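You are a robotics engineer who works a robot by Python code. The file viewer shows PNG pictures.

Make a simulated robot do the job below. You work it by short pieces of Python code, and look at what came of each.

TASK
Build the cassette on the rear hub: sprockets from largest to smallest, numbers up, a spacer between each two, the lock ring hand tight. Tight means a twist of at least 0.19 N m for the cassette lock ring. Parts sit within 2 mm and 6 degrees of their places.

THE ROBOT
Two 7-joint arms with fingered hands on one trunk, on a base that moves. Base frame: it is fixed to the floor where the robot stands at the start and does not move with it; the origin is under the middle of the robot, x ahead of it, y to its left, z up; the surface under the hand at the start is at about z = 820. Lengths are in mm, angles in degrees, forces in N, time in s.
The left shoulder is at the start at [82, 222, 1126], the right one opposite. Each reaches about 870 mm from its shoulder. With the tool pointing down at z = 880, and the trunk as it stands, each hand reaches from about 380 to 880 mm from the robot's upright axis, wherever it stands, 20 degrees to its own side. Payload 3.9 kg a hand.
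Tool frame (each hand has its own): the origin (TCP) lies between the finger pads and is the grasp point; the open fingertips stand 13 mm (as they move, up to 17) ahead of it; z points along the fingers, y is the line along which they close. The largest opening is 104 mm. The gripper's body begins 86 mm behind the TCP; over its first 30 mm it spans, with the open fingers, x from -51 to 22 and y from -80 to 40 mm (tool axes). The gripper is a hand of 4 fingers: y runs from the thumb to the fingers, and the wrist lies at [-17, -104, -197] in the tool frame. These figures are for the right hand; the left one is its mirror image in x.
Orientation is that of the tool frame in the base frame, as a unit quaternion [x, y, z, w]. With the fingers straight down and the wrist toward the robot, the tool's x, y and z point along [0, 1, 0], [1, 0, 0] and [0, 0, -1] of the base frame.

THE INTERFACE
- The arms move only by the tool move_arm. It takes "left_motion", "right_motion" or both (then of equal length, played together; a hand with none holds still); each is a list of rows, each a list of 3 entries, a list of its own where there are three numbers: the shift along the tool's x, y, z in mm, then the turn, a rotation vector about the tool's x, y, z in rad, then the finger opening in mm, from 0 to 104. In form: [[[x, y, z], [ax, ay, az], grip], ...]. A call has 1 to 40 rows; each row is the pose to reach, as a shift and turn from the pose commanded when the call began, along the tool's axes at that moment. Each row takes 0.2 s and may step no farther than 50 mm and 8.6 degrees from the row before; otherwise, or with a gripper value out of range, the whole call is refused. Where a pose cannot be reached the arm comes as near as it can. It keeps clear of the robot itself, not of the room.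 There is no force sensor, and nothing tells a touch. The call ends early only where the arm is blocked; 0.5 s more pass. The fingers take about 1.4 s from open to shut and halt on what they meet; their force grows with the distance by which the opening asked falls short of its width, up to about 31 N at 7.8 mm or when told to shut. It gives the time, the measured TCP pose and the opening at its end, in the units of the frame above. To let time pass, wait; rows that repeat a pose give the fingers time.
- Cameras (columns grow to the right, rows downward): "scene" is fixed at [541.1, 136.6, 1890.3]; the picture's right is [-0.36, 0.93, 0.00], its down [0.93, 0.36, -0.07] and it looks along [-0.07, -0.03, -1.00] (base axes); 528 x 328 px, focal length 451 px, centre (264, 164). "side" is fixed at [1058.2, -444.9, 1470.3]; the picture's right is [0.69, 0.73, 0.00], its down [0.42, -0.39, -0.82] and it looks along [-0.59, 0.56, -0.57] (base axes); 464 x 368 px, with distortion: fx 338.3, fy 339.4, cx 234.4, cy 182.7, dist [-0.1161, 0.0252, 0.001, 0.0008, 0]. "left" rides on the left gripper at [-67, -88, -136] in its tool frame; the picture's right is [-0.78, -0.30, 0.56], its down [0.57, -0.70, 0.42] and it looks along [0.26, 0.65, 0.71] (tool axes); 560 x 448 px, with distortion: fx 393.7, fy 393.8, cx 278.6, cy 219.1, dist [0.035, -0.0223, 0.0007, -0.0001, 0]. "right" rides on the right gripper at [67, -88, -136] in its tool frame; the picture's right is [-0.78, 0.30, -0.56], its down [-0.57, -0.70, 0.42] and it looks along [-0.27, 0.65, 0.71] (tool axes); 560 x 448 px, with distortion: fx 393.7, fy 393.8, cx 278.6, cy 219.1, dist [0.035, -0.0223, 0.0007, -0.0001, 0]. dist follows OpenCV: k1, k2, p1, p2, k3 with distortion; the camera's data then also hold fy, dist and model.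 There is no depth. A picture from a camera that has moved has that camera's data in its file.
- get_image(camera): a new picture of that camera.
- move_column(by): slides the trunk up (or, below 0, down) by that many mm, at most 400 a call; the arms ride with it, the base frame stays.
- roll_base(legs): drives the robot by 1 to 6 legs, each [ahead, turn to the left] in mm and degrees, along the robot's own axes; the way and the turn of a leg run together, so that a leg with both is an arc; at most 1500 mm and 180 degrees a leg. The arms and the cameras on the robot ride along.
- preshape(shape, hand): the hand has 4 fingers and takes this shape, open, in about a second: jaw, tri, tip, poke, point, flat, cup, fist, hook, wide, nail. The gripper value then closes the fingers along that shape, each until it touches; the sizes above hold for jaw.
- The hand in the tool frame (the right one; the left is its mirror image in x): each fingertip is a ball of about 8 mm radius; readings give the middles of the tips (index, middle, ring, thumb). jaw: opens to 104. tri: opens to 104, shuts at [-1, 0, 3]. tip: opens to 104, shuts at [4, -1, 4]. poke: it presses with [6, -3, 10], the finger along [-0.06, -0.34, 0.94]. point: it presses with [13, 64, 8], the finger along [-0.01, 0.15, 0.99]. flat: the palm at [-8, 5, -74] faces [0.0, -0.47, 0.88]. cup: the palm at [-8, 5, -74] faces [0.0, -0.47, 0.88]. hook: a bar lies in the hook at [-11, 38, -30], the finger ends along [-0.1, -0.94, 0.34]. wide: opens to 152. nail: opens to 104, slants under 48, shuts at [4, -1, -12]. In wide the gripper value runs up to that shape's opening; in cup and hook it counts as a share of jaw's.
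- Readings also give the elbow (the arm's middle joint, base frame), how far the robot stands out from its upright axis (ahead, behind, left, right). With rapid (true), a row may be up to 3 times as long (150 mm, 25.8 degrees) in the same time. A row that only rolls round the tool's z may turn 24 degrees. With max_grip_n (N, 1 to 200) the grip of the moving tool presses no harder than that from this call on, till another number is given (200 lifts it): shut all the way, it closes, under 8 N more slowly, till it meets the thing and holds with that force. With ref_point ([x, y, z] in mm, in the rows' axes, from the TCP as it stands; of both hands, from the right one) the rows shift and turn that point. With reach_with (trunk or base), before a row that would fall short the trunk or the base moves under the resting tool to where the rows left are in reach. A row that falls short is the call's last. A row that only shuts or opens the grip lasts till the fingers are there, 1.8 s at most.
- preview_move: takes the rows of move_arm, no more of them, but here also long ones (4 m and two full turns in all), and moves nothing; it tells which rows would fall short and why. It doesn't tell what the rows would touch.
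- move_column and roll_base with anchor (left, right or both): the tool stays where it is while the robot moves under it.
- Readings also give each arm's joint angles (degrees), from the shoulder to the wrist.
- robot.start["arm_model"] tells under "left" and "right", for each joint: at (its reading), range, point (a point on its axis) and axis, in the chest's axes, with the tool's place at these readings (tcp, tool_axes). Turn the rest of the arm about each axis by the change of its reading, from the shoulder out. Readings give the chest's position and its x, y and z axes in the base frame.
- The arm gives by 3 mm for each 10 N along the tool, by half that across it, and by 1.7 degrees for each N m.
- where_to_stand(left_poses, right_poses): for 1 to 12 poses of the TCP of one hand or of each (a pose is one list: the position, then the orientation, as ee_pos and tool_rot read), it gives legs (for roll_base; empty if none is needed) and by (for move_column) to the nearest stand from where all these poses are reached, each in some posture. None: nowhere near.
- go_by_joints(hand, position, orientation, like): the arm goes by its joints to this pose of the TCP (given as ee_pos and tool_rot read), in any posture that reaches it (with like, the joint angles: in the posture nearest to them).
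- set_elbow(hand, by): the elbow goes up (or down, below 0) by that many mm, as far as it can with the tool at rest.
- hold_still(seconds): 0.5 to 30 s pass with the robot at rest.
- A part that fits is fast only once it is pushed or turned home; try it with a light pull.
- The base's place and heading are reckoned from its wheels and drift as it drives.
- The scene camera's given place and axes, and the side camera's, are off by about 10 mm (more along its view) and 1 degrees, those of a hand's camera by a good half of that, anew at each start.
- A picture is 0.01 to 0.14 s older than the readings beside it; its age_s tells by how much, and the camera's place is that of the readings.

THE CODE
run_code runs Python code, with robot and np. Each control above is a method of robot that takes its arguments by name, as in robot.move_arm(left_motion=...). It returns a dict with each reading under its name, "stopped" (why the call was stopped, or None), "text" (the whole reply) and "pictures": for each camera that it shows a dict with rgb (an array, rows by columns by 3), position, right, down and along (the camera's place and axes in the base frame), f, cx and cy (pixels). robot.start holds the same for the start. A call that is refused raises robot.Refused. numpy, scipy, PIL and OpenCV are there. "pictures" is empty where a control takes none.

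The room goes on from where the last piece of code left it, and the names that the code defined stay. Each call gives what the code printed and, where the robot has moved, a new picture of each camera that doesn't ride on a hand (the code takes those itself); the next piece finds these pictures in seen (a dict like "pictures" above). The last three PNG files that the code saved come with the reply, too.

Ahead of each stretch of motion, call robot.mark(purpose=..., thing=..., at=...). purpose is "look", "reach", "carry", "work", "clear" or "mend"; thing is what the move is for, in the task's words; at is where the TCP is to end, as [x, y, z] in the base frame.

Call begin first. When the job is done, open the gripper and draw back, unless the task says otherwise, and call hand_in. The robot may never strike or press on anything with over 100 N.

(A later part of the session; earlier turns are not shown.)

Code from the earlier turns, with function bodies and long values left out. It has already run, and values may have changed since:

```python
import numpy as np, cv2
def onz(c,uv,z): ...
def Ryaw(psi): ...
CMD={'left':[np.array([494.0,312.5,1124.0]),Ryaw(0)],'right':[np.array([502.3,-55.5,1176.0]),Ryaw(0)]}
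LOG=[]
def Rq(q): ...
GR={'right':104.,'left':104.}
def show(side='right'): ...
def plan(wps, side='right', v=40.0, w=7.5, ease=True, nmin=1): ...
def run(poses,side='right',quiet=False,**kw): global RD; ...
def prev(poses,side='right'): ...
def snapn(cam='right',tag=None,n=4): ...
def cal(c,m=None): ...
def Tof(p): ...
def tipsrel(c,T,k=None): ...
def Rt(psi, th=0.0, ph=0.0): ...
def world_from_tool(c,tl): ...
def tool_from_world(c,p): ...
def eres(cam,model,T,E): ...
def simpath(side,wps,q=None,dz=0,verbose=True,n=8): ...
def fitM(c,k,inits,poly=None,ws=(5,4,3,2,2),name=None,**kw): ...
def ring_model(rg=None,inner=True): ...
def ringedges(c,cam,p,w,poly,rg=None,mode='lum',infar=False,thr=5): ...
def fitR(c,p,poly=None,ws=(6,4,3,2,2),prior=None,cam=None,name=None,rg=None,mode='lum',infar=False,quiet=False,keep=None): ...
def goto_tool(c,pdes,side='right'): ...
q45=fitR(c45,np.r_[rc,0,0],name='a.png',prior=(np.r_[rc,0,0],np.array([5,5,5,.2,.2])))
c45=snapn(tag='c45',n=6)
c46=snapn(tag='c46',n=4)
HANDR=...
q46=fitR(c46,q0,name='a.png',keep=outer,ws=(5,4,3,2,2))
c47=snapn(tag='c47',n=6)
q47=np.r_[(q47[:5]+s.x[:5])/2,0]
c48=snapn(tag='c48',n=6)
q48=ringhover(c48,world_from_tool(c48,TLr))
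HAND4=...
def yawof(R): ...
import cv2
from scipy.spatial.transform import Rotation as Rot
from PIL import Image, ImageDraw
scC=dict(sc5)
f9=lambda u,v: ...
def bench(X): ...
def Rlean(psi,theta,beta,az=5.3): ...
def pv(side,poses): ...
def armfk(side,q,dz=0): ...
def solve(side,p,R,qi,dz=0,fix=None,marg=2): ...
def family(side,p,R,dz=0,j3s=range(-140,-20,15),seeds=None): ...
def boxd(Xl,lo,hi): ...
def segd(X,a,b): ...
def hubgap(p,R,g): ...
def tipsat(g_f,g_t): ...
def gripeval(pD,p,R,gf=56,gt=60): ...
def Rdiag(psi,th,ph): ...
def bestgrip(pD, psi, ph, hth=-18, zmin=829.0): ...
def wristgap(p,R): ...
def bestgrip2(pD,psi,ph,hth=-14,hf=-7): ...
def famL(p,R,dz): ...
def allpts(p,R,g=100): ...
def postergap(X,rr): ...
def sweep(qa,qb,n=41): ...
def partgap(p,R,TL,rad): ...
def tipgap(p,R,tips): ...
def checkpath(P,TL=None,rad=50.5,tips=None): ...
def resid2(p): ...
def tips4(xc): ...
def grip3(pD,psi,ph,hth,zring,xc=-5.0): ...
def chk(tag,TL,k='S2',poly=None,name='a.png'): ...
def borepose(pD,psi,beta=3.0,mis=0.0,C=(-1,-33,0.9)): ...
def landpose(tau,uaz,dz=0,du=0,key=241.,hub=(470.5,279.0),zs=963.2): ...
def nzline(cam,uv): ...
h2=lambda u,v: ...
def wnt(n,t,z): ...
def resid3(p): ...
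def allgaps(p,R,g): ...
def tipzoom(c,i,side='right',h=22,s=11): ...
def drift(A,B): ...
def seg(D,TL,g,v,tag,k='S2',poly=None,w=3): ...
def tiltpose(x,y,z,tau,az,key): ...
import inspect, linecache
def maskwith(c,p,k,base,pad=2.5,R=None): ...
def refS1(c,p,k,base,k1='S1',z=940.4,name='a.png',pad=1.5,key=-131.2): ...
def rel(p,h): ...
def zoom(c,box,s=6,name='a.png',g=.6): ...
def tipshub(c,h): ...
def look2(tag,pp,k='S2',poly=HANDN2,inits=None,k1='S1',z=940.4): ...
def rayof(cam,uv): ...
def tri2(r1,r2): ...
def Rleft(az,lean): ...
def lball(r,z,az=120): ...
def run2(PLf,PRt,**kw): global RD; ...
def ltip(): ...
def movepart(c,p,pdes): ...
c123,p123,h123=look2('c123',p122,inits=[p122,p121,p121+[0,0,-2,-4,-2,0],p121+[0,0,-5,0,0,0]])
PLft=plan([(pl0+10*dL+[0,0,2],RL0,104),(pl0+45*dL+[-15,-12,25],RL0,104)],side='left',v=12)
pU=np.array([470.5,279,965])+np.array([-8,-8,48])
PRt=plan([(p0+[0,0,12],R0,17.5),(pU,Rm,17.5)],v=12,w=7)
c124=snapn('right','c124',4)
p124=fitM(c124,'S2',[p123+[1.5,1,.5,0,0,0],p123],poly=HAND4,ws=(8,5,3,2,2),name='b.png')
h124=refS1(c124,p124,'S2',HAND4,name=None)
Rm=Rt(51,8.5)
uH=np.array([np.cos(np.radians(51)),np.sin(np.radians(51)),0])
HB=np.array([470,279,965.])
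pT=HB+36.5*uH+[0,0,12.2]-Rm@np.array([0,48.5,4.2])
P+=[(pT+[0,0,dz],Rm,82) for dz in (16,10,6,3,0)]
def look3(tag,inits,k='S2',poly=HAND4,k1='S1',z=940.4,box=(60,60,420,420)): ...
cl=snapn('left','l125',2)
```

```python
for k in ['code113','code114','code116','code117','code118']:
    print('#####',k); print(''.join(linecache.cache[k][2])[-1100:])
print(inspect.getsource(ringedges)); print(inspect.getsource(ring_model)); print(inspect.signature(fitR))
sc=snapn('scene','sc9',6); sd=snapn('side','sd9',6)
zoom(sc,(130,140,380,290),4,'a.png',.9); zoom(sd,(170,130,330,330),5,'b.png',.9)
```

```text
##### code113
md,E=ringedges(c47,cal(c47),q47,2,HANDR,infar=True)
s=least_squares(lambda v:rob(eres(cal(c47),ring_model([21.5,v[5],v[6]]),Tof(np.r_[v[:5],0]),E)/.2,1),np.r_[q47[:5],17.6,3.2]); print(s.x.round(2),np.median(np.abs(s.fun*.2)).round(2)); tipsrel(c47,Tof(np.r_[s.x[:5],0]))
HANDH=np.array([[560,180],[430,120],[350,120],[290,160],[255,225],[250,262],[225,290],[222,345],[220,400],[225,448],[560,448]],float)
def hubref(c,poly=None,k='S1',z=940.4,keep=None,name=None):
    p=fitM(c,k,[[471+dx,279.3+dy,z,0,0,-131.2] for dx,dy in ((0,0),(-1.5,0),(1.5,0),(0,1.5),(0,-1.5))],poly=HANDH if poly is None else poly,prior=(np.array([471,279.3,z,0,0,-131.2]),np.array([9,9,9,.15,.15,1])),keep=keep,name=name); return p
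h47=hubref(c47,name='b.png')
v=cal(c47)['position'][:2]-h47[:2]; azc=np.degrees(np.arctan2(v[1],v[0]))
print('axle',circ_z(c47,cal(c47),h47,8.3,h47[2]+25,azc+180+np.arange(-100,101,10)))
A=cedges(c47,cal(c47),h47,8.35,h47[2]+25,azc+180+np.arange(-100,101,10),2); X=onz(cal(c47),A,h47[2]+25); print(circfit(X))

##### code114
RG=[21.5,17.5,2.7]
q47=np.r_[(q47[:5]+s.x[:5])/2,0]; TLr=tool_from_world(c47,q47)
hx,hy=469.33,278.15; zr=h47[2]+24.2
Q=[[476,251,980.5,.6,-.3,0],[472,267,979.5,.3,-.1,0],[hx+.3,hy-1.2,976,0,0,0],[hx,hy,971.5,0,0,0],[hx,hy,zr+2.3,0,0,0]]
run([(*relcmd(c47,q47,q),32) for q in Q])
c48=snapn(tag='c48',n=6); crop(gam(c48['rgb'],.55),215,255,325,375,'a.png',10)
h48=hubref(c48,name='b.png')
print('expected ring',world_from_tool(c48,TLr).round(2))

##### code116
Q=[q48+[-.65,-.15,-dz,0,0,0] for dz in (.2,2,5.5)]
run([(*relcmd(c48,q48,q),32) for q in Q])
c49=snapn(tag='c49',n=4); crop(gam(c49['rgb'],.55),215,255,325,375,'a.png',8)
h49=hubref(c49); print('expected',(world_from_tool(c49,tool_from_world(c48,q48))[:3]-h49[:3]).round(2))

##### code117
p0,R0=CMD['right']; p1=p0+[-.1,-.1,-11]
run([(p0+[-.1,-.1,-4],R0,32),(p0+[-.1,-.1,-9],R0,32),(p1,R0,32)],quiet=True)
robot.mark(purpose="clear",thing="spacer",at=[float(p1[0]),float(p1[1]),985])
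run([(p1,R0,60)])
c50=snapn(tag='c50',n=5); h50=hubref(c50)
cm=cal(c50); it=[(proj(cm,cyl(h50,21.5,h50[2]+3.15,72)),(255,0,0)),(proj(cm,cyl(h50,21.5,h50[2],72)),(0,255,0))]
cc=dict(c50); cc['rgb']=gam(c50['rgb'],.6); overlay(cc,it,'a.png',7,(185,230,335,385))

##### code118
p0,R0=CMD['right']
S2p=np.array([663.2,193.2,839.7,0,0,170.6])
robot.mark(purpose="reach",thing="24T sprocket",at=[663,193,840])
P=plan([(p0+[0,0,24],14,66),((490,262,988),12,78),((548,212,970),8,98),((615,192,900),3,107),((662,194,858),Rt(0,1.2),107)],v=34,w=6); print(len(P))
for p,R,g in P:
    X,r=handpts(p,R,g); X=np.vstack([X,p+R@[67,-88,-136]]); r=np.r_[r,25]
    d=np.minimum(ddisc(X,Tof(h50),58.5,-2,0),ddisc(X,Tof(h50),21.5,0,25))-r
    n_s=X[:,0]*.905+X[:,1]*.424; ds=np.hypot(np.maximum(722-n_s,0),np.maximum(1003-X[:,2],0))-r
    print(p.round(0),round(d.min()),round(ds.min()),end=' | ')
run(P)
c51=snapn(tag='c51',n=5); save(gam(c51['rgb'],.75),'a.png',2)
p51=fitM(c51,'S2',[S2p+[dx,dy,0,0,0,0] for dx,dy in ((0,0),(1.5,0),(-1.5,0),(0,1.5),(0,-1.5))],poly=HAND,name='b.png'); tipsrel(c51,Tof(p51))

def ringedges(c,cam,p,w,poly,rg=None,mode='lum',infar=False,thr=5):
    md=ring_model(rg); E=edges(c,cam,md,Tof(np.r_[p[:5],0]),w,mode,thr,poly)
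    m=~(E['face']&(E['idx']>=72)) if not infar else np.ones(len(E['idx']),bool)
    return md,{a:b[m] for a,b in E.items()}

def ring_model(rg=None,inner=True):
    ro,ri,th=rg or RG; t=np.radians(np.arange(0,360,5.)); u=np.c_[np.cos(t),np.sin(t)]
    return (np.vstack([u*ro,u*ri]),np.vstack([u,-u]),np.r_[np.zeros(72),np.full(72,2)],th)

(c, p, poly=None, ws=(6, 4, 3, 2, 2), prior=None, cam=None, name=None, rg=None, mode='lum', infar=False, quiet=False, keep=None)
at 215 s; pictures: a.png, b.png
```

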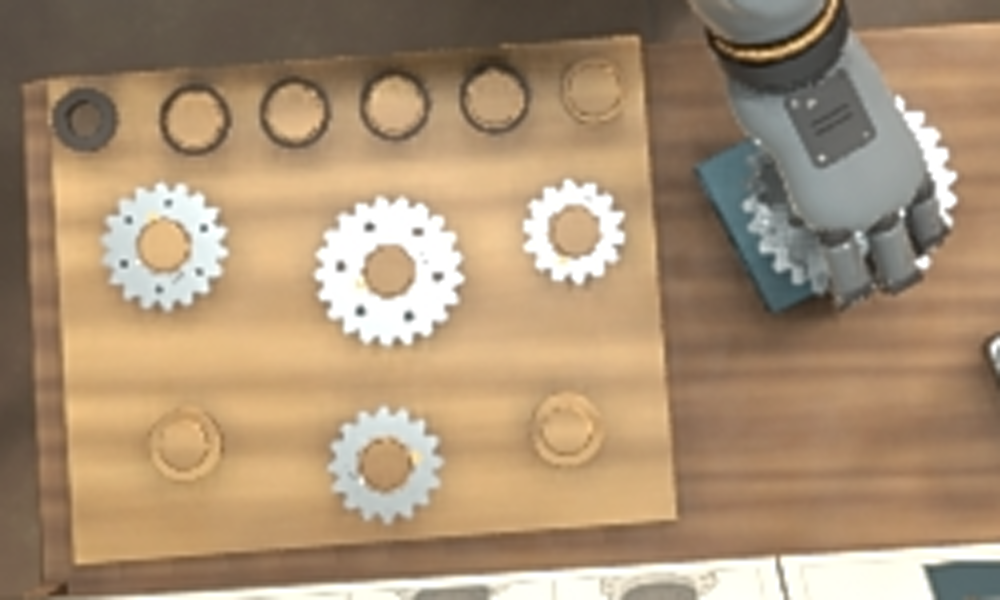

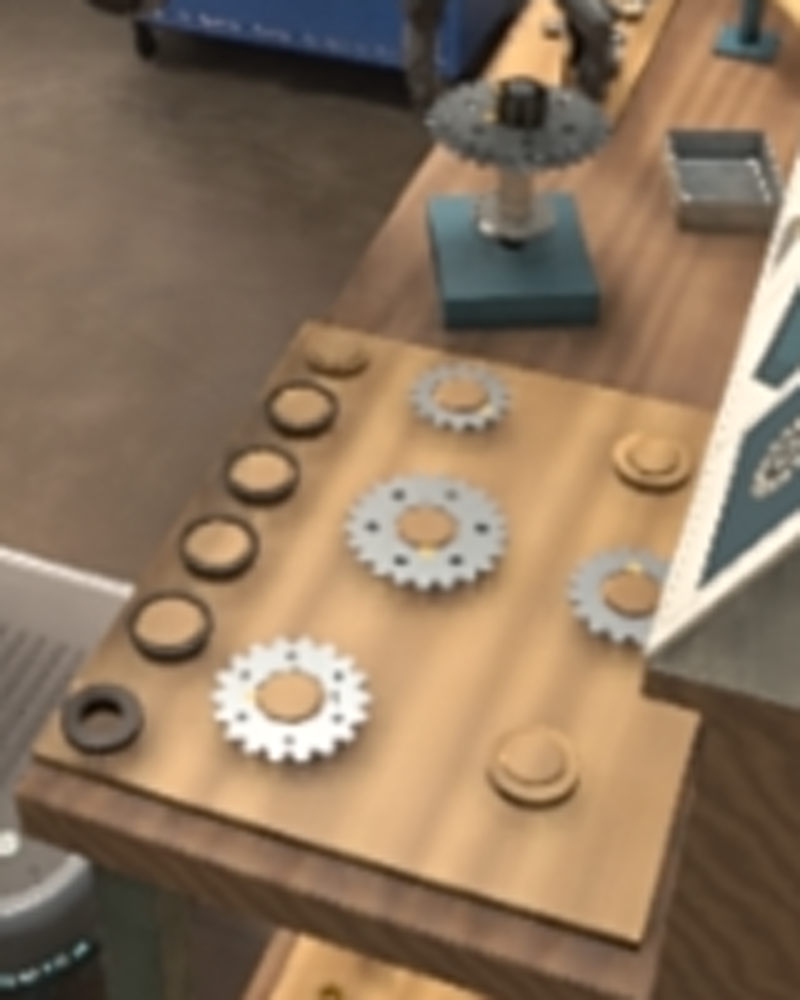

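```python
px=lambda x,y:(130+(x-1.5)/4,140+(y-1.5)/4)
POS={k:np.array(onz(scC,px(*v),840.)).ravel() for k,v in dict(R4=(494,98),R3=(395,105),R2=(295,112),R1=(195,120),LK=(85,119),S6=(574,231),S3=(390,270),S4=(164,246),S5=(386,464),R5=(592,90),P2=(567,429)).items()}
print({k:v[:2].round(1) for k,v in POS.items()})
print(robot.start['arm_model']['right']['range'])
def seqsim(seq,dz,q=None):
    wps=[]
    for k,y1,y2 in seq:
        P=POS[k]
        wps+=[(P+[0,0,110],Ryaw(y1)),(P+[0,0,3],Ryaw(y1)),(P+[0,0,130],Ryaw((2*y1+y2)/3)),(np.array([470,279,985.]),Ryaw(y2)),(np.array([470,279,960.]),Ryaw(y2))]
    out=simpath('right',wps,q=q,dz=dz,verbose=False)
    for i,(k,y1,y2) in enumerate(seq):
        print(' ',k,y1,y2,'pick',out[5*i+1][0].round(0),'hub',out[5*i+4][0].round(0),'err',round(max(o[1] for o in out[5*i:5*i+5]),1))
seq=[('R4',45,45),('S3',75,-12),('R3',25,25),('S4',25,28),('R2',15,15),('S5',-30,73),('R1',40,40),('S6',95,-42),('LK',0,0)]
for dz in (0,70,140):
    print(dz); seqsim(seq,dz)
```

```text
{'R4': array([489.9,  81.9]), 'R3': array([514.7,  29.5]), 'R2': array([539.7, -23.3]), 'R1': array([565.3, -76. ]), 'LK': array([ 588., -136.]), 'S6': array([545.1, 153.4]), 'S3': array([604.9,  62.2]), 'S4': array([639.7, -65.2]), 'S5': array([709. , 101.1]), 'R5': array([464.8, 133.5]), 'P2': array([652.6, 190.9])}
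[[-66.0, 170.0], [-23.0, 147.0], [-147.0, 147.0], [2.0, 144.0], [-164.0, 164.0], [-115.0, 115.0], [-172.0, 172.0]]
0
  R4 45 45 pick [ 111.   76. -143.  141.   14.  -39.  107.] hub [ 139.   39. -129.  125.   66.  -32.  107.] err 48.3
  S3 75 -12 pick [ 119.   73. -145.  122.   97.   -5.    6.] hub [ 129.   28. -109.  111.   94.  -77.  138.] err 0.0
  R3 25 25 pick [ 104.   82. -139.  140.   19.  -48.  112.] hub [ 141.   33. -125.  123.   78.  -44.  119.] err 64.7
  S4 25 28 pick [ 109.  100. -145.  129.   29.  -31.   86.] hub [ 126.   42. -114.  124.   70.  -56.  113.] err 0.0
  R2 15 15 pick [ 101.   92. -139.  140.   20.  -50.  110.] hub [ 140.   31. -122.  120.   85.  -51.  124.] err 63.2
  S5 -30 73 pick [ 118.   36. -143.   98.   87.  -52.  135.] hub [ 135.   45. -130.  123.   69.  -15.   73.] err 0.0
  R1 40 40 pick [ 106.  115. -144.  141.   31.  -29.   60.] hub [ 138.   39. -128.  125.   68.  -36.  110.] err 39.3
  S6 95 -42 pick [ 107.   65. -121.  118.  113.  -16.  -18.] hub [ 132.   16. -112.   94.  117.  -86.  152.] err 30.8
  LK 0 0 pick [  98.  114. -138.  141.   23.  -50.  100.] hub [ 135.   29. -116.  116.   91.  -65.  131.] err 47.2
70
  R4 45 45 pick [  96.   70. -139.  134.    1.  -41.  116.] hub [ 125.   38. -128.  122.   49.  -37.  115.] err 30.1
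  S3 75 -12 pick [  91.   76. -126.  116.   59.   -7.   30.] hub [ 99.  28. -95. 109.  70. -95. 140.] err 0.0
  R3 25 25 pick [-15.  11. -23. 132.  -8. -80.  22.] hub [  23.  -13.  -39.  105.  -22. -102.   39.] err 0.0
  S4 25 28 pick [ -1.   7.   6. 119.   9. -81.  -2.] hub [  24.   -9.  -40.  107.  -18. -102.   40.] err 0.0
  R2 15 15 pick [-17.  -5. -11. 131. -15. -80.  10.] hub [  21.  -18.  -38.  101.  -32. -103.   45.] err 0.0
  S5 -30 73 pick [ 30.  -5.  -6.  74. -34. -90.  68.] hub [ 23. -10. -28. 112.   9. -98.  -6.] err 0.0
  R1 40 40 pick [-10.  -2.  10. 131.  16. -87. -23.] hub [ 21. -12. -37. 109. -14. -98.  25.] err 0.0
  S6 95 -42 pick [ 14.   6. -11. 108.  37. -94. -42.] hub [  26.  -20.  -36.   83.  -41. -113.   95.] err 94.0
  LK 0 0 pick [-11.  -6.   9. 128. -10. -80.   9.] hub [  25.  -19.  -39.   95.  -36. -110.   59.] err 54.1
140
  R4 45 45 pick [  83.   62. -135.  123.   -8.  -42.  122.] hub [ 108.   36. -123.  117.   38.  -45.  116.] err 0.0
  S3 75 -12 pick [  75.   69. -121.  100.    7.    1.   76.] hub [ 100.   22. -106.  105.   69.  -85.  146.] err 0.0
  R3 25 25 pick [  81.   68. -135.  127.   -2.  -53.  130.] hub [ 105.   32. -117.  116.   48.  -61.  126.] err 19.4
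  S4 25 28 pick [  77.   82. -131.  109.   -7.  -26.  123.] hub [ 104.   33. -117.  117.   46.  -60.  123.] err 0.0
  R2 15 15 pick [  80.   76. -137.  127.   -2.  -52.  133.] hub [ 107.   28. -116.  114.   55.  -66.  133.] err 19.5
  S5 -30 73 pick [  88.   37. -126.   84.   64.  -61.  139.] hub [ 106.   42. -125.  114.   30.  -23.   92.] err 0.0
  R1 40 40 pick [  71.   91. -129.  116.  -28.  -20.  123.] hub [ 103.   37. -118.  117.   40.  -52.  114.] err 0.0
  S6 95 -42 pick [  85.   54. -128.   98.   17.    6.   63.] hub [  90.   15.  -94.   91.   78. -104.  162.] err 0.0
  LK 0 0 pick [  80.   89. -142.  122.   -3.  -45.  137.] hub [ 107.   24. -114.  110.   66.  -74.  141.] err 14.2
at 215 s; pictures: none, as the robot has not moved
```

```python
def wp(seq):
    W=[]
    for k,y1,y2 in seq:
        P=POS[k]; W+=[(P+[0,0,130],Ryaw(y1),60),(P+[0,0,3],Ryaw(y1),60),(P+[0,0,130],Ryaw((2*y1+y2)/3),60),(np.array([470,279,985.]),Ryaw(y2),60),(np.array([470,279,960.]),Ryaw(y2),60)]
    return W
for s in ([('R4',25,25)],[('R4',50,50)],[('R4',-10,-10)],[('R3',25,25)],[('R1',25,25)],[('LK',25,25)]):
    print(s,prev(wp(s)).split('right fingertips')[0][:420])
qt=lambda R:list(Rot.from_matrix(R).as_quat())
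ps=[list(POS[k]+[0,0,dz])+qt(Ryaw(25)) for k in ('R4','R3','R1','LK','S5') for dz in (0,130)]+[[470,279,960]+qt(Ryaw(-40)),[470,279,960]+qt(Ryaw(75))]
print(robot.where_to_stand(right_poses=[[float(x) for x in p] for p in ps])['text'])
s0=robot.start['pictures']['scene']
A=cv2.resize(s0['rgb'][140:290,130:380],None,fx=4,fy=4,interpolation=cv2.INTER_CUBIC); B=cv2.resize(sc['rgb'][140:290,130:380],None,fx=4,fy=4,interpolation=cv2.INTER_CUBIC)
Image.fromarray(np.vstack([A,((A.astype(int)+B)//2).astype(np.uint8)])).save('a.png')
```

```text
[('R4', 25, 25)] right hand would fall short: row 1, 3 (row 1: joint 4, 6 at its end (1 is at the shoulder); short by 33.0 mm and 5.0 degrees; another posture of the arm reaches the last pose; with reach_with the robot looks for a place from which the rows are in reach)

[('R4', 50, 50)] right hand would fall short: row 1, 3 (row 1: joint 4, 6 at its end (1 is at the shoulder); short by 13.0 mm and 0.0 degrees; another posture of the arm reaches the last pose; with reach_with the robot looks for a place from which the rows are in reach)

[('R4', -10, -10)] right hand would fall short: row 1, 2, 3 (row 1: joint 4, 6 at its end (1 is at the shoulder); short by 37.0 mm and 12.0 degrees; another posture of the arm reaches the last pose; with reach_with the robot looks for a place from which the rows are in reach)

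[('R3', 25, 25)] right hand would fall short: row 1, 3, 4 (row 1: joint 4, 6 at its end (1 is at the shoulder); short by 62.0 mm and 6.0 degrees; another posture of the arm reaches the last pose; with reach_with the robot looks for a place from which the rows are in reach)

[('R1', 25, 25)] right hand would fall short: row 1, 3, 4 (row 1: joint 4, 6 at its end (1 is at the shoulder); short by 120.0 mm and 9.0 degrees; another posture of the arm reaches the last pose; with reach_with the robot looks for a place from which the rows are in reach)

[('LK', 25, 25)] right hand would fall short: row 1, 4 (row 1: joint 4, 6 at its end (1 is at the shoulder); short by 165.0 mm and 11.0 degrees; another posture of the arm reaches the last pose; with reach_with the robot looks for a place from which the rows are in reach)

legs: []
by: 0.0
at 215 s; pictures: scene, side, a.png
```

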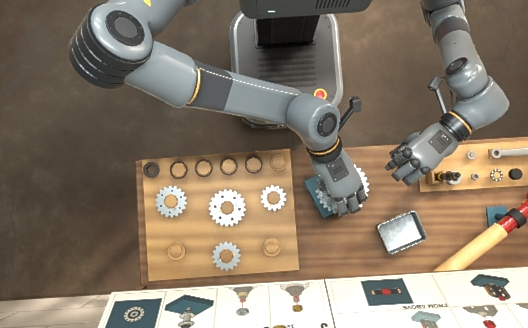

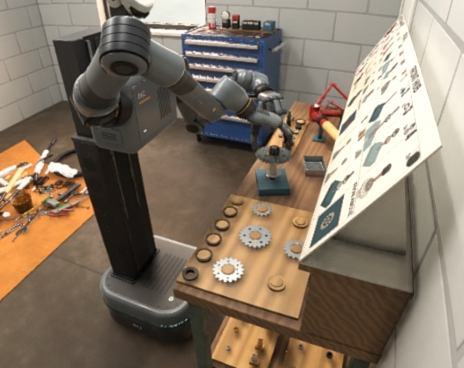

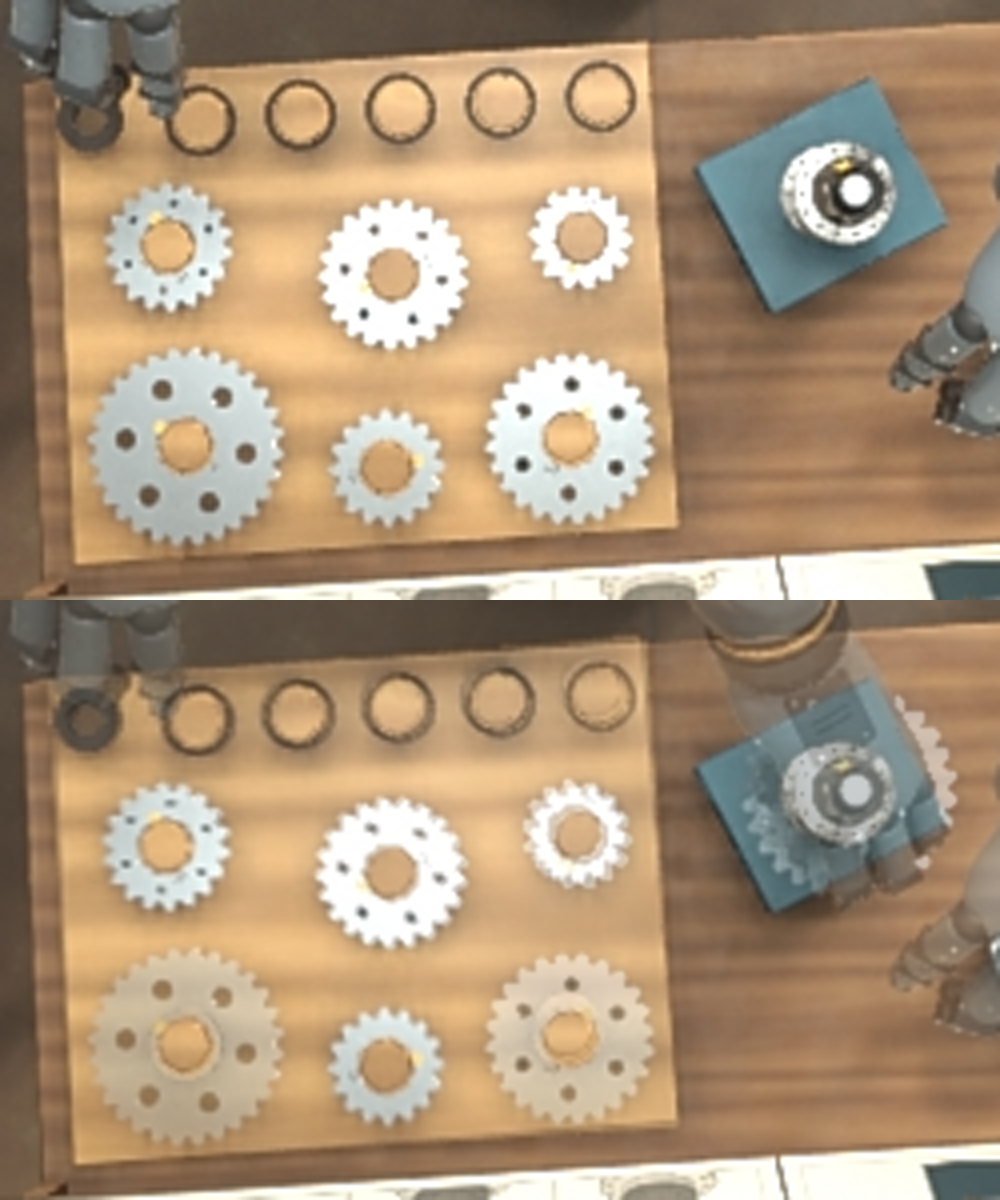

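```python
ini=dict(R5=((601,96),(466.6,133.5)),S2=((570,436),(663.2,193.2)),S6=((581,237),(550,155.5)),S3=((393,273),(613,59)),S4=((168,247),(648,-73)),S5=((386,468),(721,98.3)),R1=((201,120),(568,-86)),R4=((501,102),(491.5,79.5)))
Apx=np.array([[*v[0],1] for v in ini.values()],float); Bw=np.array([v[1] for v in ini.values()]); Maf=np.linalg.lstsq(Apx,Bw,rcond=None)[0]; print((Apx@Maf-Bw).round(1).tolist())
POS={k:np.r_[np.array([*v,1])@Maf,840.] for k,v in dict(R4=(494,98),R3=(395,105),R2=(295,112),R1=(195,120),LK=(85,119),S6=(574,231),S3=(390,270),S4=(164,246),S5=(386,464),R5=(592,90),P2=(567,429)).items()}
print({k:v[:2].round(1) for k,v in POS.items()})
hd=np.array([np.cos(np.radians(25.8)),np.sin(np.radians(25.8)),0])
seq=[('R4',25,25),('S3',70,-17),('R3',25,25),('S4',25,28),('R2',25,25),('S5',-30,73),('R1',25,25),('S6',90,-47),('LK',25,25)]
for b,dz in ((0,120),(0,200),(80,60),(80,120),(130,0),(130,60),(130,120),(180,0)):
    o=b*hd-[0,0,dz]; res=[]
    for s in seq:
        W=[(np.array([462,269,1010.])+o,Rm,60)]+[(p+o,R,g) for p,R,g in wp([s])]
        t=prev(W); res.append(s[0]+(':ok' if 'every row' in t else ':'+t.split('short: ')[1].split(' (1 is')[0].replace('row ','r').replace('joint ','j').replace(' at its end','')[:28]))
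    print(b,dz,res)
```

```text
[[-0.1, 0.3], [0.0, 0.9], [-0.3, -0.7], [-1.4, -1.1], [-0.8, -0.9], [1.0, 0.2], [0.9, 1.5], [0.6, -0.3]]
{'R4': array([491.5,  74.4]), 'R3': array([517.4,  20.6]), 'R2': array([543.5, -33.7]), 'R1': array([570.3, -87.8]), 'LK': array([ 594.2, -149.6]), 'S6': array([547.9, 149.6]), 'S3': array([610.6,  55.5]), 'S4': array([647.5, -76.4]), 'S5': array([719.8,  97.6]), 'R5': array([465.2, 127.4]), 'P2': array([660. , 190.9])}
0 120 ['R4:ok', 'S3:r5, 6 (r5: the arm would mee', 'R3:ok', 'S4:ok', 'R2:ok', 'S5:ok', 'R1:ok', 'S6:r5, 6 (r5: the arm would mee', 'LK:ok']
0 200 ['R4:ok', 'S3:ok', 'R3:ok', 'S4:ok', 'R2:ok', 'S5:ok', 'R1:ok', 'S6:r5, 6 (r5: the arm would mee', 'LK:ok']
80 60 ['R4:ok', 'S3:ok', 'R3:ok', 'S4:ok', 'R2:ok', 'S5:ok', 'R1:ok', 'S6:r5, 6 (r5: the arm would mee', 'LK:ok']
80 120 ['R4:ok', 'S3:r5, 6 (r5: the arm would mee', 'R3:ok', 'S4:ok', 'R2:ok', 'S5:ok', 'R1:ok', 'S6:r5, 6 (r5: the arm would mee', 'LK:ok']
130 0 ['R4:ok', 'S3:ok', 'R3:ok', 'S4:ok', 'R2:ok', 'S5:ok', 'R1:ok', 'S6:ok', 'LK:ok']
130 60 ['R4:ok', 'S3:ok', 'R3:ok', 'S4:ok', 'R2:ok', 'S5:ok', 'R1:ok', 'S6:ok', 'LK:ok']
130 120 ['R4:ok', 'S3:r5, 6 (r5: the arm would mee', 'R3:ok', 'S4:ok', 'R2:ok', 'S5:r3 (r3: the arm is stretched', 'R1:ok', 'S6:r5, 6 (r5: the arm would mee', 'LK:ok']
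180 0 ['R4:ok', 'S3:ok', 'R3:ok', 'S4:ok', 'R2:ok', 'S5:r2, 3, 4 (r2: the arm is str', 'R1:ok', 'S6:r5, 6 (r5: the arm is stretc', 'LK:ok']
at 215 s; pictures: scene, side
```

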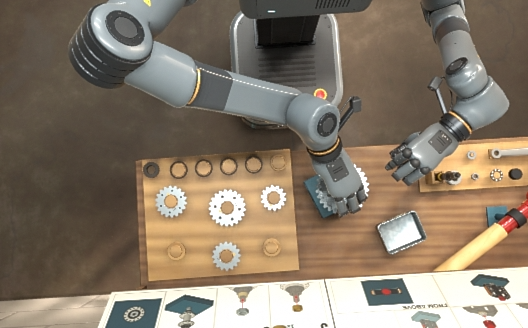

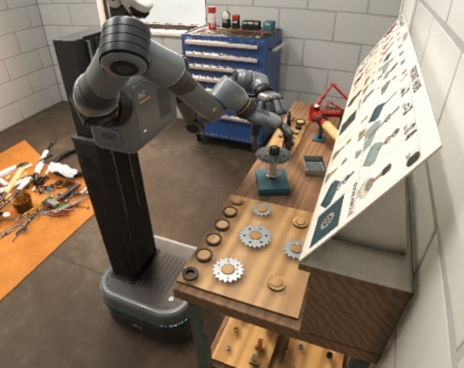

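```python
seq=[('R4',25,25),('S3',70,-17),('R3',25,25),('S4',25,28),('R2',25,25),('S5',-30,73),('R1',25,25),('S6',90,-47),('LK',25,25)]
for dz in (140,190):
    q,e=solve('right',np.array([470,279,985.]),Ryaw(25),np.array([35,5,-45,105,0,-90,40.]),dz=dz); print(dz,q.round(),round(e,2)); seqsim(seq,dz,q=q)
for c in LOG:
    if c['tag'] in ('c44','c47','c51','c60','c70','c100','c105','c108','c110','c111'): print(c['tag'],c['rd']['right_ee_pos'],round(yawof(Rq(c['rd']['right_tool_rot']))),c['rd']['right_joint angles'],c['rd']['right_elbow'],c['rd']['chest position'])
```

```text
140 [  27.    2.  -48.  106.   -9. -100.   54.] 0.0
  R4 25 25 pick [ -9.  28. -39. 122. -11. -71.  48.] hub [ 25.   4. -50. 105.  -9. -96.  57.] err 0.0
  S3 70 -17 pick [  7.  38. -22. 106.  48. -61. -17.] hub [  22.  -20.  -40.   83.  -39. -109.   79.] err 26.5
  R3 25 25 pick [-18.  18. -24. 124.  -7. -67.  28.] hub [ 19.  -4. -45. 103. -18. -94.  48.] err 0.0
  S4 25 28 pick [ -7.  22.  -3. 110.  16. -65.  10.] hub [ 22.   1. -47. 105. -12. -94.  50.] err 0.0
  R2 25 25 pick [-20.  27. -17. 125.   3. -63.  27.] hub [ 25.   3. -49. 104. -10. -96.  56.] err 0.0
  S5 -30 73 pick [ 31.   9. -25.  67. -15. -86.  85.] hub [ 26.  15. -42. 112.  24. -80.  12.] err 0.0
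  R1 25 25 pick [-22.  29.  -8. 124.  13. -61.  19.] hub [ 27.   6. -51. 105.  -8. -96.  58.] err 0.0
  S6 90 -47 pick [ 18.  35. -35. 105.  54. -62. -24.] hub [  30.  -11.  -44.   77.  -21. -111.  114.] err 99.7
  LK 25 25 pick [-21.  20.   6. 121.  22. -64.   0.] hub [ 22.  -0. -47. 104. -14. -95.  52.] err 31.7
190 [ 23.   5. -51. 103. -11. -92.  57.] 0.0
  R4 25 25 pick [ -8.  30. -43. 114. -13. -63.  54.] hub [ 22.   6. -53. 100. -11. -89.  60.] err 0.0
  S3 70 -17 pick [ 11.  44. -32. 100.  51. -48. -15.] hub [  27.   -8.  -50.   82.  -22. -109.   93.] err 0.0
  R3 25 25 pick [-11.  40. -38. 117.  -6. -58.  54.] hub [ 27.  11. -56. 102.  -6. -90.  65.] err 0.0
  S4 25 28 pick [ -5.  48. -24. 104.  19. -46.  36.] hub [ 30.  15. -59. 103.  -1. -88.  66.] err 0.0
  R2 25 25 pick [-12.  52. -36. 117.   1. -50.  58.] hub [ 33.  16. -62. 103.   1. -90.  72.] err 0.0
  S5 -30 73 pick [ 35.  19. -44.  61.   1. -80.  98.] hub [ 36.  30. -58. 109.  30. -64.  27.] err 0.0
  R1 25 25 pick [-16.  58. -29. 116.   8. -43.  54.] hub [ 34.  18. -63. 104.   3. -90.  74.] err 0.0
  S6 90 -47 pick [ 35.  50. -65. 100.  63. -37. -14.] hub [  30.  -14.  -43.   69.  -23. -110.  117.] err 67.5
  LK 25 25 pick [-22.  29.  -2. 113.  22. -51.   9.] hub [ 19.   2. -50.  99. -15. -88.  55.] err 0.0
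c44 [464.9, 133.2, 866.7] 15 [104.1, 58.1, -103.0, 127.3, -121.0, 72.1, -69.7] [485.9, -175.7, 1247.4] [36.8, 8.6, 1121.7]
c47 [478.3, 243.0, 983.2] 15 [113.8, 47.2, -93.4, 106.5, -102.9, 76.8, -83.4] [467.9, -110.9, 1285.1] [38.4, 8.0, 1123.2]
c51 [658.2, 192.6, 857.1] 0 [97.9, 46.9, -102.9, 84.4, -112.7, 64.7, -86.4] [496.9, -122.5, 1207.5] [37.4, 9.3, 1123.1]
c60 [644.7, 191.3, 848.9] 2 [98.7, 46.3, -104.7, 91.0, -121.5, 66.3, -77.8] [495.9, -121.9, 1212.7] [38.2, 8.5, 1122.2]
c70 [668.1, 189.9, 841.2] 0 [96.7, 45.7, -104.2, 81.9, -113.1, 62.4, -86.7] [495.6, -121.0, 1199.5] [37.1, 8.9, 1121.1]
c100 [579.0, 303.0, 860.2] 73 [84.6, 46.7, -89.9, 88.1, 115.9, -30.3, 3.0] [503.8, -138.3, 1151.2] [37.4, 7.6, 1121.6]
c105 [582.4, 180.6, 830.3] 119 [94.1, 49.4, -101.2, 89.6, 126.3, -52.3, -49.0] [499.7, -142.5, 1189.8] [37.7, 8.4, 1122.0]
c108 [590.1, 163.4, 871.6] 118 [96.7, 54.3, -99.6, 92.2, 127.7, -56.0, -48.8] [496.1, -166.6, 1214.2] [36.8, 8.3, 1123.5]
c110 [581.1, 161.2, 986.4] 117 [108.6, 60.3, -97.7, 95.7, 133.1, -64.7, -44.3] [474.3, -181.2, 1263.3] [38.8, 7.3, 1121.9]
c111 [485.3, 255.6, 971.4] 104 [117.9, 50.2, -103.9, 108.7, 121.3, -43.7, -9.6] [457.9, -128.1, 1303.1] [37.1, 8.4, 1123.2]
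at 215 s; pictures: none, as the robot has not moved
```

```python
robot.mark(purpose='reach',thing='second spacer',at=[492,75,843])
RD=robot.move_column(by=180,anchor='right'); print(RD['text'][:300])
def sync(side):
    CMD[side]=[np.array(RD[side+'_ee_pos'],float),Rq(RD[side+'_tool_rot'])]
show('right'); CMD['left'][0]=CMD['left'][0]+[0,0,180]; show('left')
```

```text
time_s: 218.2
left_ee_pos: [404.7, 347.2, 1173.9]
left_tool_rot: [0.787, 0.503, 0.193, 0.3]
left_grip_width: 0.0
left_shape: poke
left_fingertips: [[-5.5, -9.9, -0.4], [11.4, -2.7, -44.7], [29.8, -7.2, -53.9], [-17.1, -3.0, -34.7]]
left_joint angles: [-3.9, 24.1, 9.1, 143.6, 71.3, -64.4, -22.9]
left
t 218.2 stop None pos [463.1, 270.6, 973.5] d [ 0.7  1.  -0.7] yaw 51.2 drot [-0.08  0.1   0.24] grip 79.1
   tips [[10.3, 49.6, 4.7], [-10.6, 48.9, 4.0], [-33.6, 48.8, -0.5], [0.2, -49.9, 2.5]] q [98.9, 38.9, -125.0, 118.2, 13.2, -48.1, 122.5] elbow [492.7, -89.8, 1373.9] chest [38.1, 7.8, 1302.3]
t 218.2 stop None pos [404.7, 347.2, 1173.9] d [-0.4 -1.7 -0.1] yaw -24.9 drot [0.18 0.13 0.21] grip 0.0
   tips [[-5.5, -9.9, -0.4], [11.4, -2.7, -44.7], [29.8, -7.2, -53.9], [-17.1, -3.0, -34.7]] q [-3.9, 24.1, 9.1, 143.6, 71.3, -64.4, -22.9] elbow [-44.4, 356.8, 1042.3] chest [38.1, 7.8, 1302.3]
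at 218 s; pictures: scene, side
```

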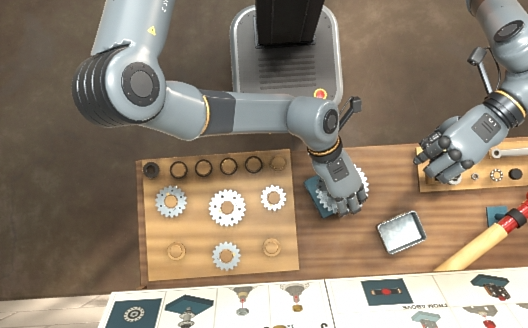

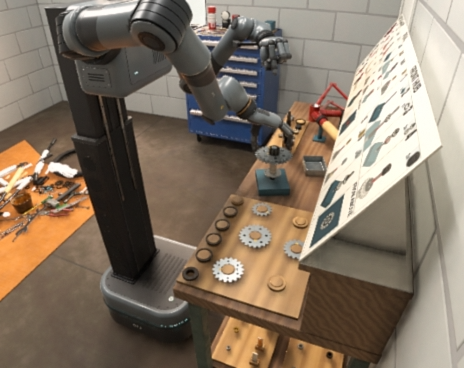

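```python
def gaps(P,TL=None,rad=22):
    o=np.array([[*hubgap(p,R,min(g,110)),postergap(*allpts(p,R,min(g,110))),partgap(p,R,TL,rad) if TL is not None else 99] for p,R,g in P]); print('rows',len(P),'min gaps hand/body/wrist/cam/poster/part',o.min(0).round(), 'from row 3',o[2:].min(0).round() if len(o)>2 else '')
p0,R0=CMD['right']; Rg=Rt(25,1.0); tlr=np.array([-1,-.8,2.0])
rc=POS['R4']+[0,0,.6]; hov=rc-Rg@tlr+[0,0,24]
PRt=plan([(p0+[0,-4,20],Rt(49,7),80),((470,200,985),Rt(38,4),68),((486,105,915),Rt(28,1.5),58),(hov,Rg,56)],v=36,w=6)
pl0,RL0=CMD['left']
PLft=plan([(pl0+[-60,190,-20],RL0,104)],side='left',v=25)
gaps(PRt); print(prev(PRt)[:200]); print(prev(PLft,'left')[:200])
```

```text
rows 9 min gaps hand/body/wrist/cam/poster/part [ 22. 101. 110. 138. 124.  99.] from row 3 [ 22. 101. 126. 138. 148.  99.]
every row is in reach
right fingertips at the last pose, as now bent (base frame): [[531.0, 106.0, 863.0], [541.0, 86.0, 863.0], [550.0, 65.0, 867.0], [446.0, 55.0, 862.0]]
every row is in reach
left fingertips at the last pose, as now bent (base frame): [[335.0, 535.0, 1149.0], [321.0, 561.0, 1186.0], [321.0, 582.0, 1190.0], [315.0, 533.0, 1179.0]]
at 218 s; pictures: scene, side
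```

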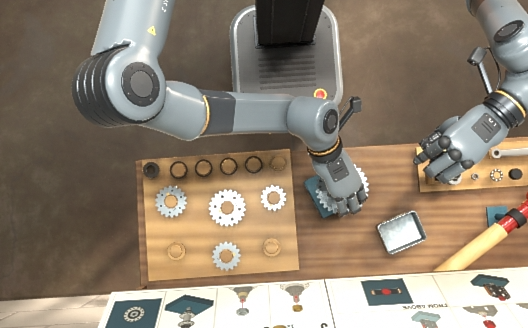

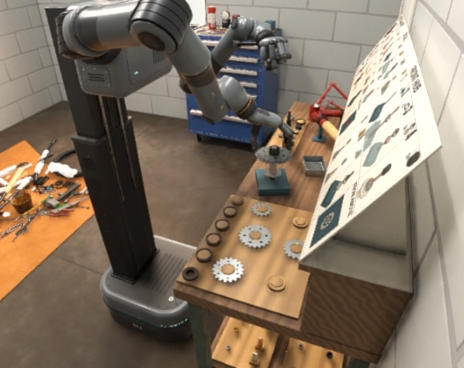

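```python
run2(PLft,PRt)
c127=snapn('right','c127',4); zoom(c127,(0,0,560,448),2,'b.png',.75)
outer=lambda E:E['idx']<72
def ringfind(c,rc,name='a.png',span=4):
    best=None
    for dx in np.arange(-span,span+1,2):
        for dy in np.arange(-span,span+1,2):
            q0=np.r_[rc+[dx,dy,0],0,0]
            try: q=fitR(c,q0,quiet=True,ws=(5,3,2),prior=(np.r_[rc,0,0],np.array([9,9,.5,.1,.1])),keep=outer)
            except Exception: continue
            md,E=ringedges(c,cal(c),q,2,HANDR); s=np.exp(-.5*(eres(cal(c),md,Tof(q),E)/.5)**2).sum()
            if best is None or s>best[0]: best=(s,q)
    return fitR(c,best[1],name=name,ws=(2,2),prior=(np.r_[rc,0,0],np.array([9,9,.5,.1,.1])),keep=outer)
RG=[21.5,17.5,3.0]
q127=ringfind(c127,rc); tipsrel(c127,Tof(q127))
```

```text
t 220.8 stop None pos [343.7, 536.8, 1153.3] d [-1.4 -2.1 -0.7] yaw -25.0 drot [0.06 0.   0.02] grip 0.0
   tips [[-5.5, -9.9, -0.4], [11.4, -2.7, -44.7], [29.8, -7.2, -53.9], [-17.1, -3.0, -34.7]] q [1.2, 32.1, 35.2, 115.6, 100.1, -80.4, -44.6] elbow [-41.1, 403.7, 1066.7] chest [38.1, 7.5, 1301.8]
t 220.8 stop None pos [490.2, 74.4, 866.9] d [-1.5 -1.2  0.3] yaw 24.9 drot [ 0.01  0.09 -0.09] grip 57.2
   tips [[10.2, 35.5, 3.7], [-11.5, 36.1, 4.3], [-33.0, 35.7, 0.1], [-0.1, -36.8, 2.5]] q [73.0, 59.7, -126.3, 124.4, 1.2, -60.9, 127.7] elbow [491.1, -231.2, 1288.5] chest [38.1, 7.5, 1301.8]
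ring [489.32  74.23 841.51  -0.01  -0.07] 50 med 0.05 [0.12 0.03 0.18 0.09 0.09]
   tip r 38.4 ang 41.3 h 21.5 
   tip r 39.0 ang 8.8 h 20.9 
   tip r 49.1 ang -16.3 h 25.1 
   tip r 35.5 ang -156.0 h 21.6 
   in tool [-0.68 -1.66 24.66] axis [0.06 0.84] tool [490.19  75.38 866.2 ]
at 221 s; pictures: scene, side, b.png, a.png
```

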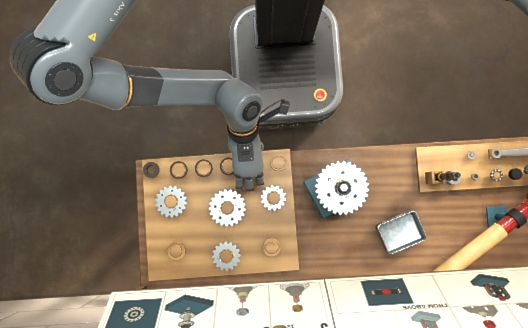

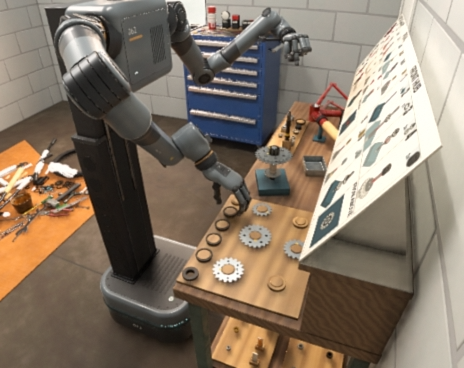

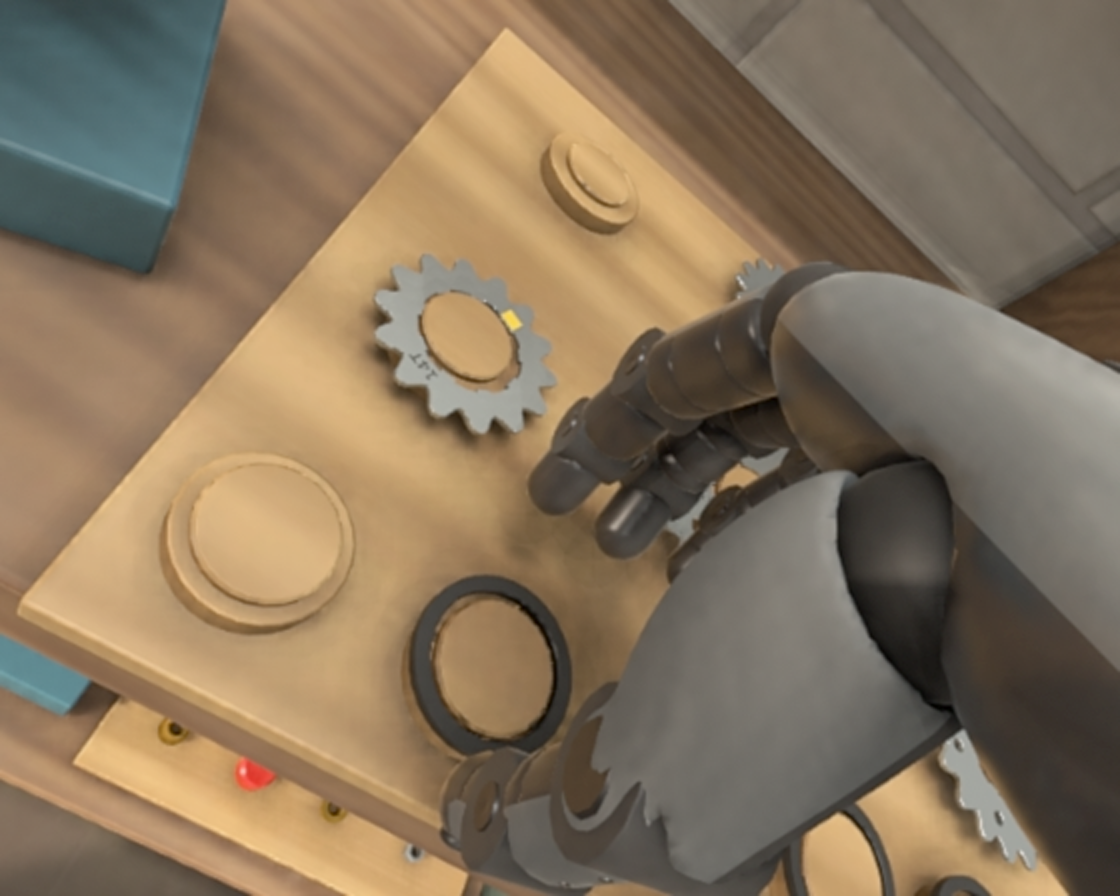

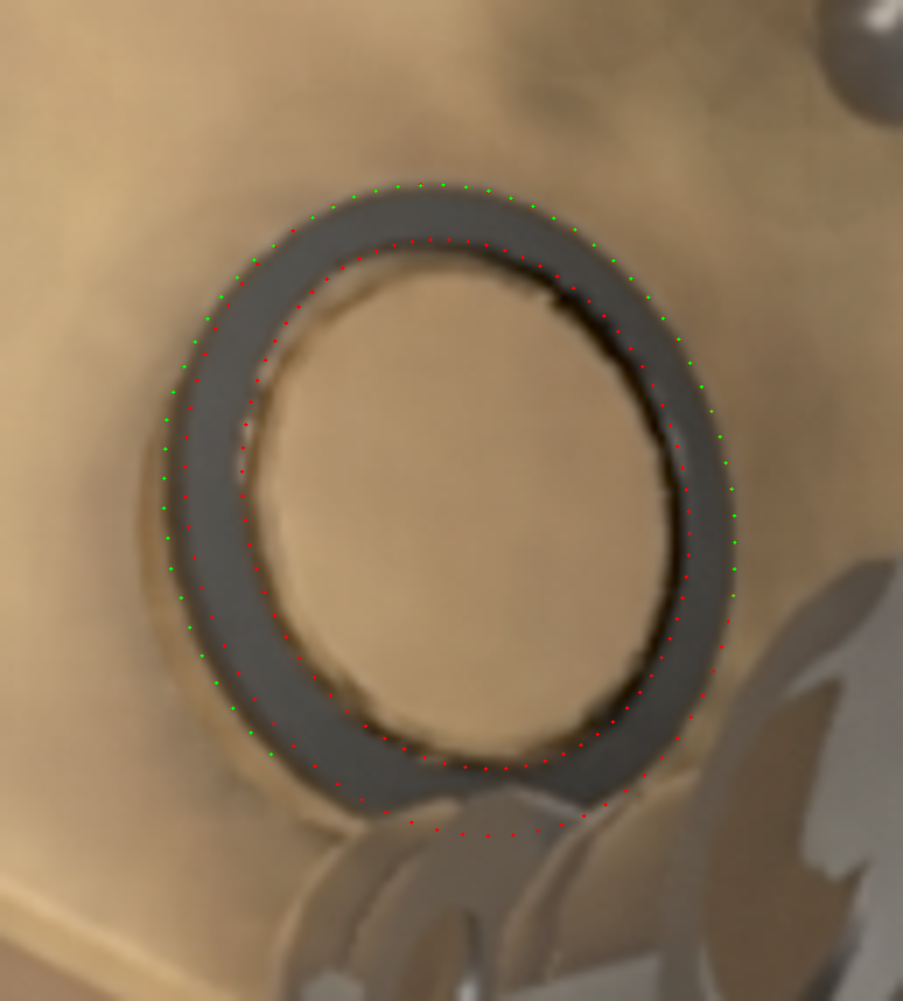

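```python
def atz(c,q,z): cam=cal(c); o=np.array(cam['position']); d=q[:3]-o; return o+d*(z-o[2])/d[2]
rc=atz(c127,q127,840.9); tg=goto_tool(c127,rc-Rg@tlr); print(rc,tg)
p0,R0=CMD['right']
run([(p0*.6+tg*.4,Rg,56),(p0*.2+tg*.8,Rg,54),(tg,Rg,52)])
c128=snapn('right','c128',4)
q128=fitR(c128,np.r_[rc,0,0],name='a.png',prior=(np.r_[rc,0,0],np.array([5,5,.5,.1,.1])),keep=outer); tipsrel(c128,Tof(q128))
```

```text
[489.72787512  74.12518829 840.9       ] [491.53092252  75.6137689  843.3310246 ]
t 221.9 stop None pos [491.3, 75.3, 844.4] d [-0.2 -0.3  1.1] yaw 24.9 drot [-0.15  0.05 -0.09] grip 50.6
   tips [[9.7, 33.2, 4.4], [-10.8, 33.3, 3.8], [-32.6, 34.1, 0.2], [0.1, -34.3, 3.2]] q [70.0, 57.4, -125.7, 120.3, -0.5, -59.9, 128.8] elbow [489.2, -227.1, 1274.4] chest [38.0, 7.8, 1301.8]
ring [491.75  74.44 840.49   0.03   0.  ] 32 med 0.07 [0.16 0.03 0.23 0.09 0.1 ]
   tip r 36.4 ang 41.7 h -1.3 
   tip r 36.4 ang 9.0 h -0.7 
   tip r 47.8 ang -16.7 h 2.9 
   tip r 32.7 ang -156.6 h -1.2 
   in tool [-0.79 -1.64  2.49] axis [-0.04  0.94] tool [492.86  75.83 843.01]
at 222 s; pictures: scene, side, a.png
```

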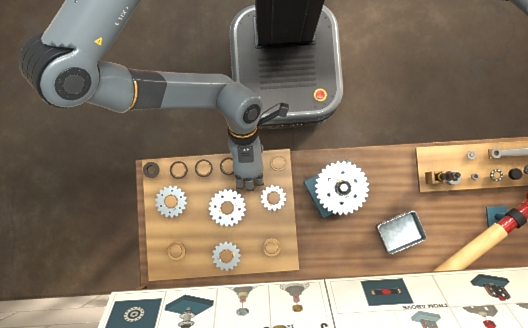

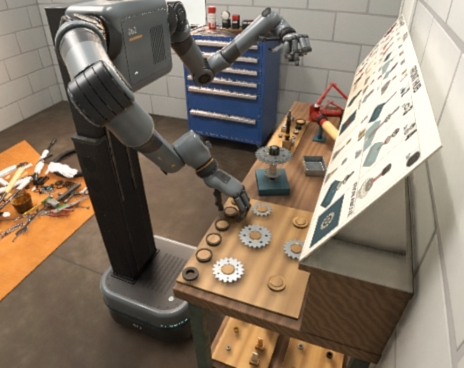

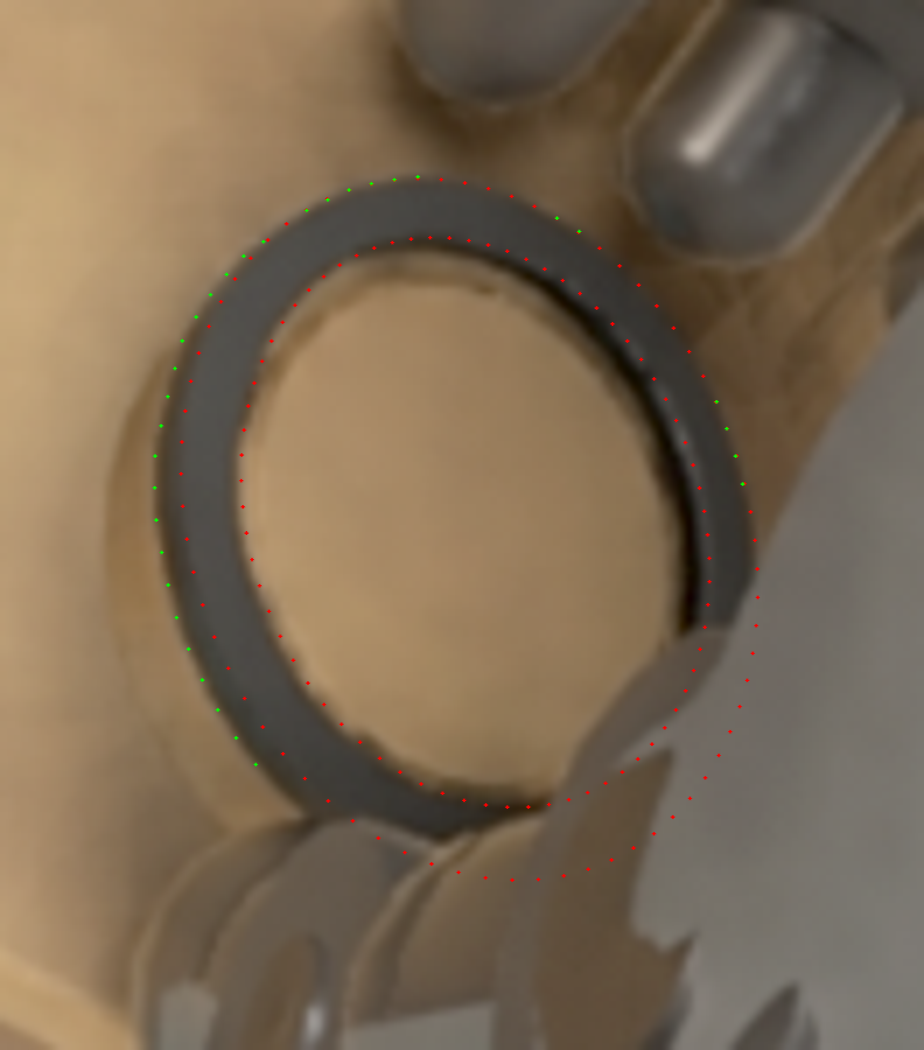

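```python
print(tool_from_world(c45,q45)[0],tool_from_world(c46,q46)[0],tool_from_world(c47,q47)[0],tool_from_world(c48,q48)[0],c47['rd']['right_fingertips'])
```

```text
[ 0.97060288 -4.2492805  -2.68712528] [-0.42052238 -1.61292236 -0.51783145] [-0.80689824 -0.62536757  2.48202758] [-1.09740454 -0.57539584  2.59807627] [[8.7, 26.3, 4.0], [-11.1, 26.8, 3.7], [-30.5, 20.3, 0.4], [0.9, -29.3, 3.0]]
at 222 s; pictures: none, as the robot has not moved
```

```python
p0,R0=CMD['right']; p1=p0+R0@[0,-1.1,0]
run([(p1,R0,32)],max_grip_n=6)
robot.mark(purpose='carry',thing='second spacer',at=[470,279,958])
run([(p1+[0,0,3],R0,32),(p1+[0,0,10],R0,32),(p1+[0,2,22],R0,32)])
c129=snapn('right','c129',4)
TLr=(np.array([-.9,-.6,2.5]),tool_from_world(c128,q128)[1])
q129=fitR(c129,world_from_tool(c129,TLr),name='a.png',infar=True); tipsrel(c129,Tof(q129))
```

```text
t 222.6 stop None pos [491.1, 75.6, 844.0] d [0.6 0.5 0.7] yaw 24.9 drot [ 0.01  0.09 -0.09] grip 38.4
   tips [[8.8, 25.3, 3.6], [-10.6, 26.0, 3.6], [-32.9, 25.3, 0.3], [0.4, -28.4, 3.5]] q [69.9, 57.4, -125.7, 120.4, -0.7, -60.1, 128.8] elbow [489.3, -228.0, 1271.5] chest [38.0, 7.7, 1301.8]
t 223.7 stop None pos [490.0, 77.0, 867.2] d [-0.5 -0.1  1.9] yaw 24.9 drot [ 0.01  0.09 -0.09] grip 36.0
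   tips [[8.4, 24.7, 4.2], [-10.6, 26.0, 3.6], [-31.5, 20.1, -0.2], [-0.2, -28.3, 3.7]] q [71.9, 59.8, -125.0, 124.2, 1.4, -61.0, 126.7] elbow [490.0, -232.2, 1286.1] chest [38.1, 7.8, 1301.8]
ring [490.6   76.01 863.54   0.78  -0.38] 80 med 0.15 [0.27 0.04 0.36 0.17 0.21]
   tip r 26.8 ang 46.2 h -1.6 
   tip r 27.9 ang 5.6 h -0.8 
   tip r 36.3 ang -31.0 h 3.1 
   tip r 28.0 ang -157.5 h -1.3 
   in tool [-1.39 -0.28  2.54] axis [-0.47  0.33] tool [490.24  77.37 866.08]
at 224 s; pictures: scene, side, a.png
```

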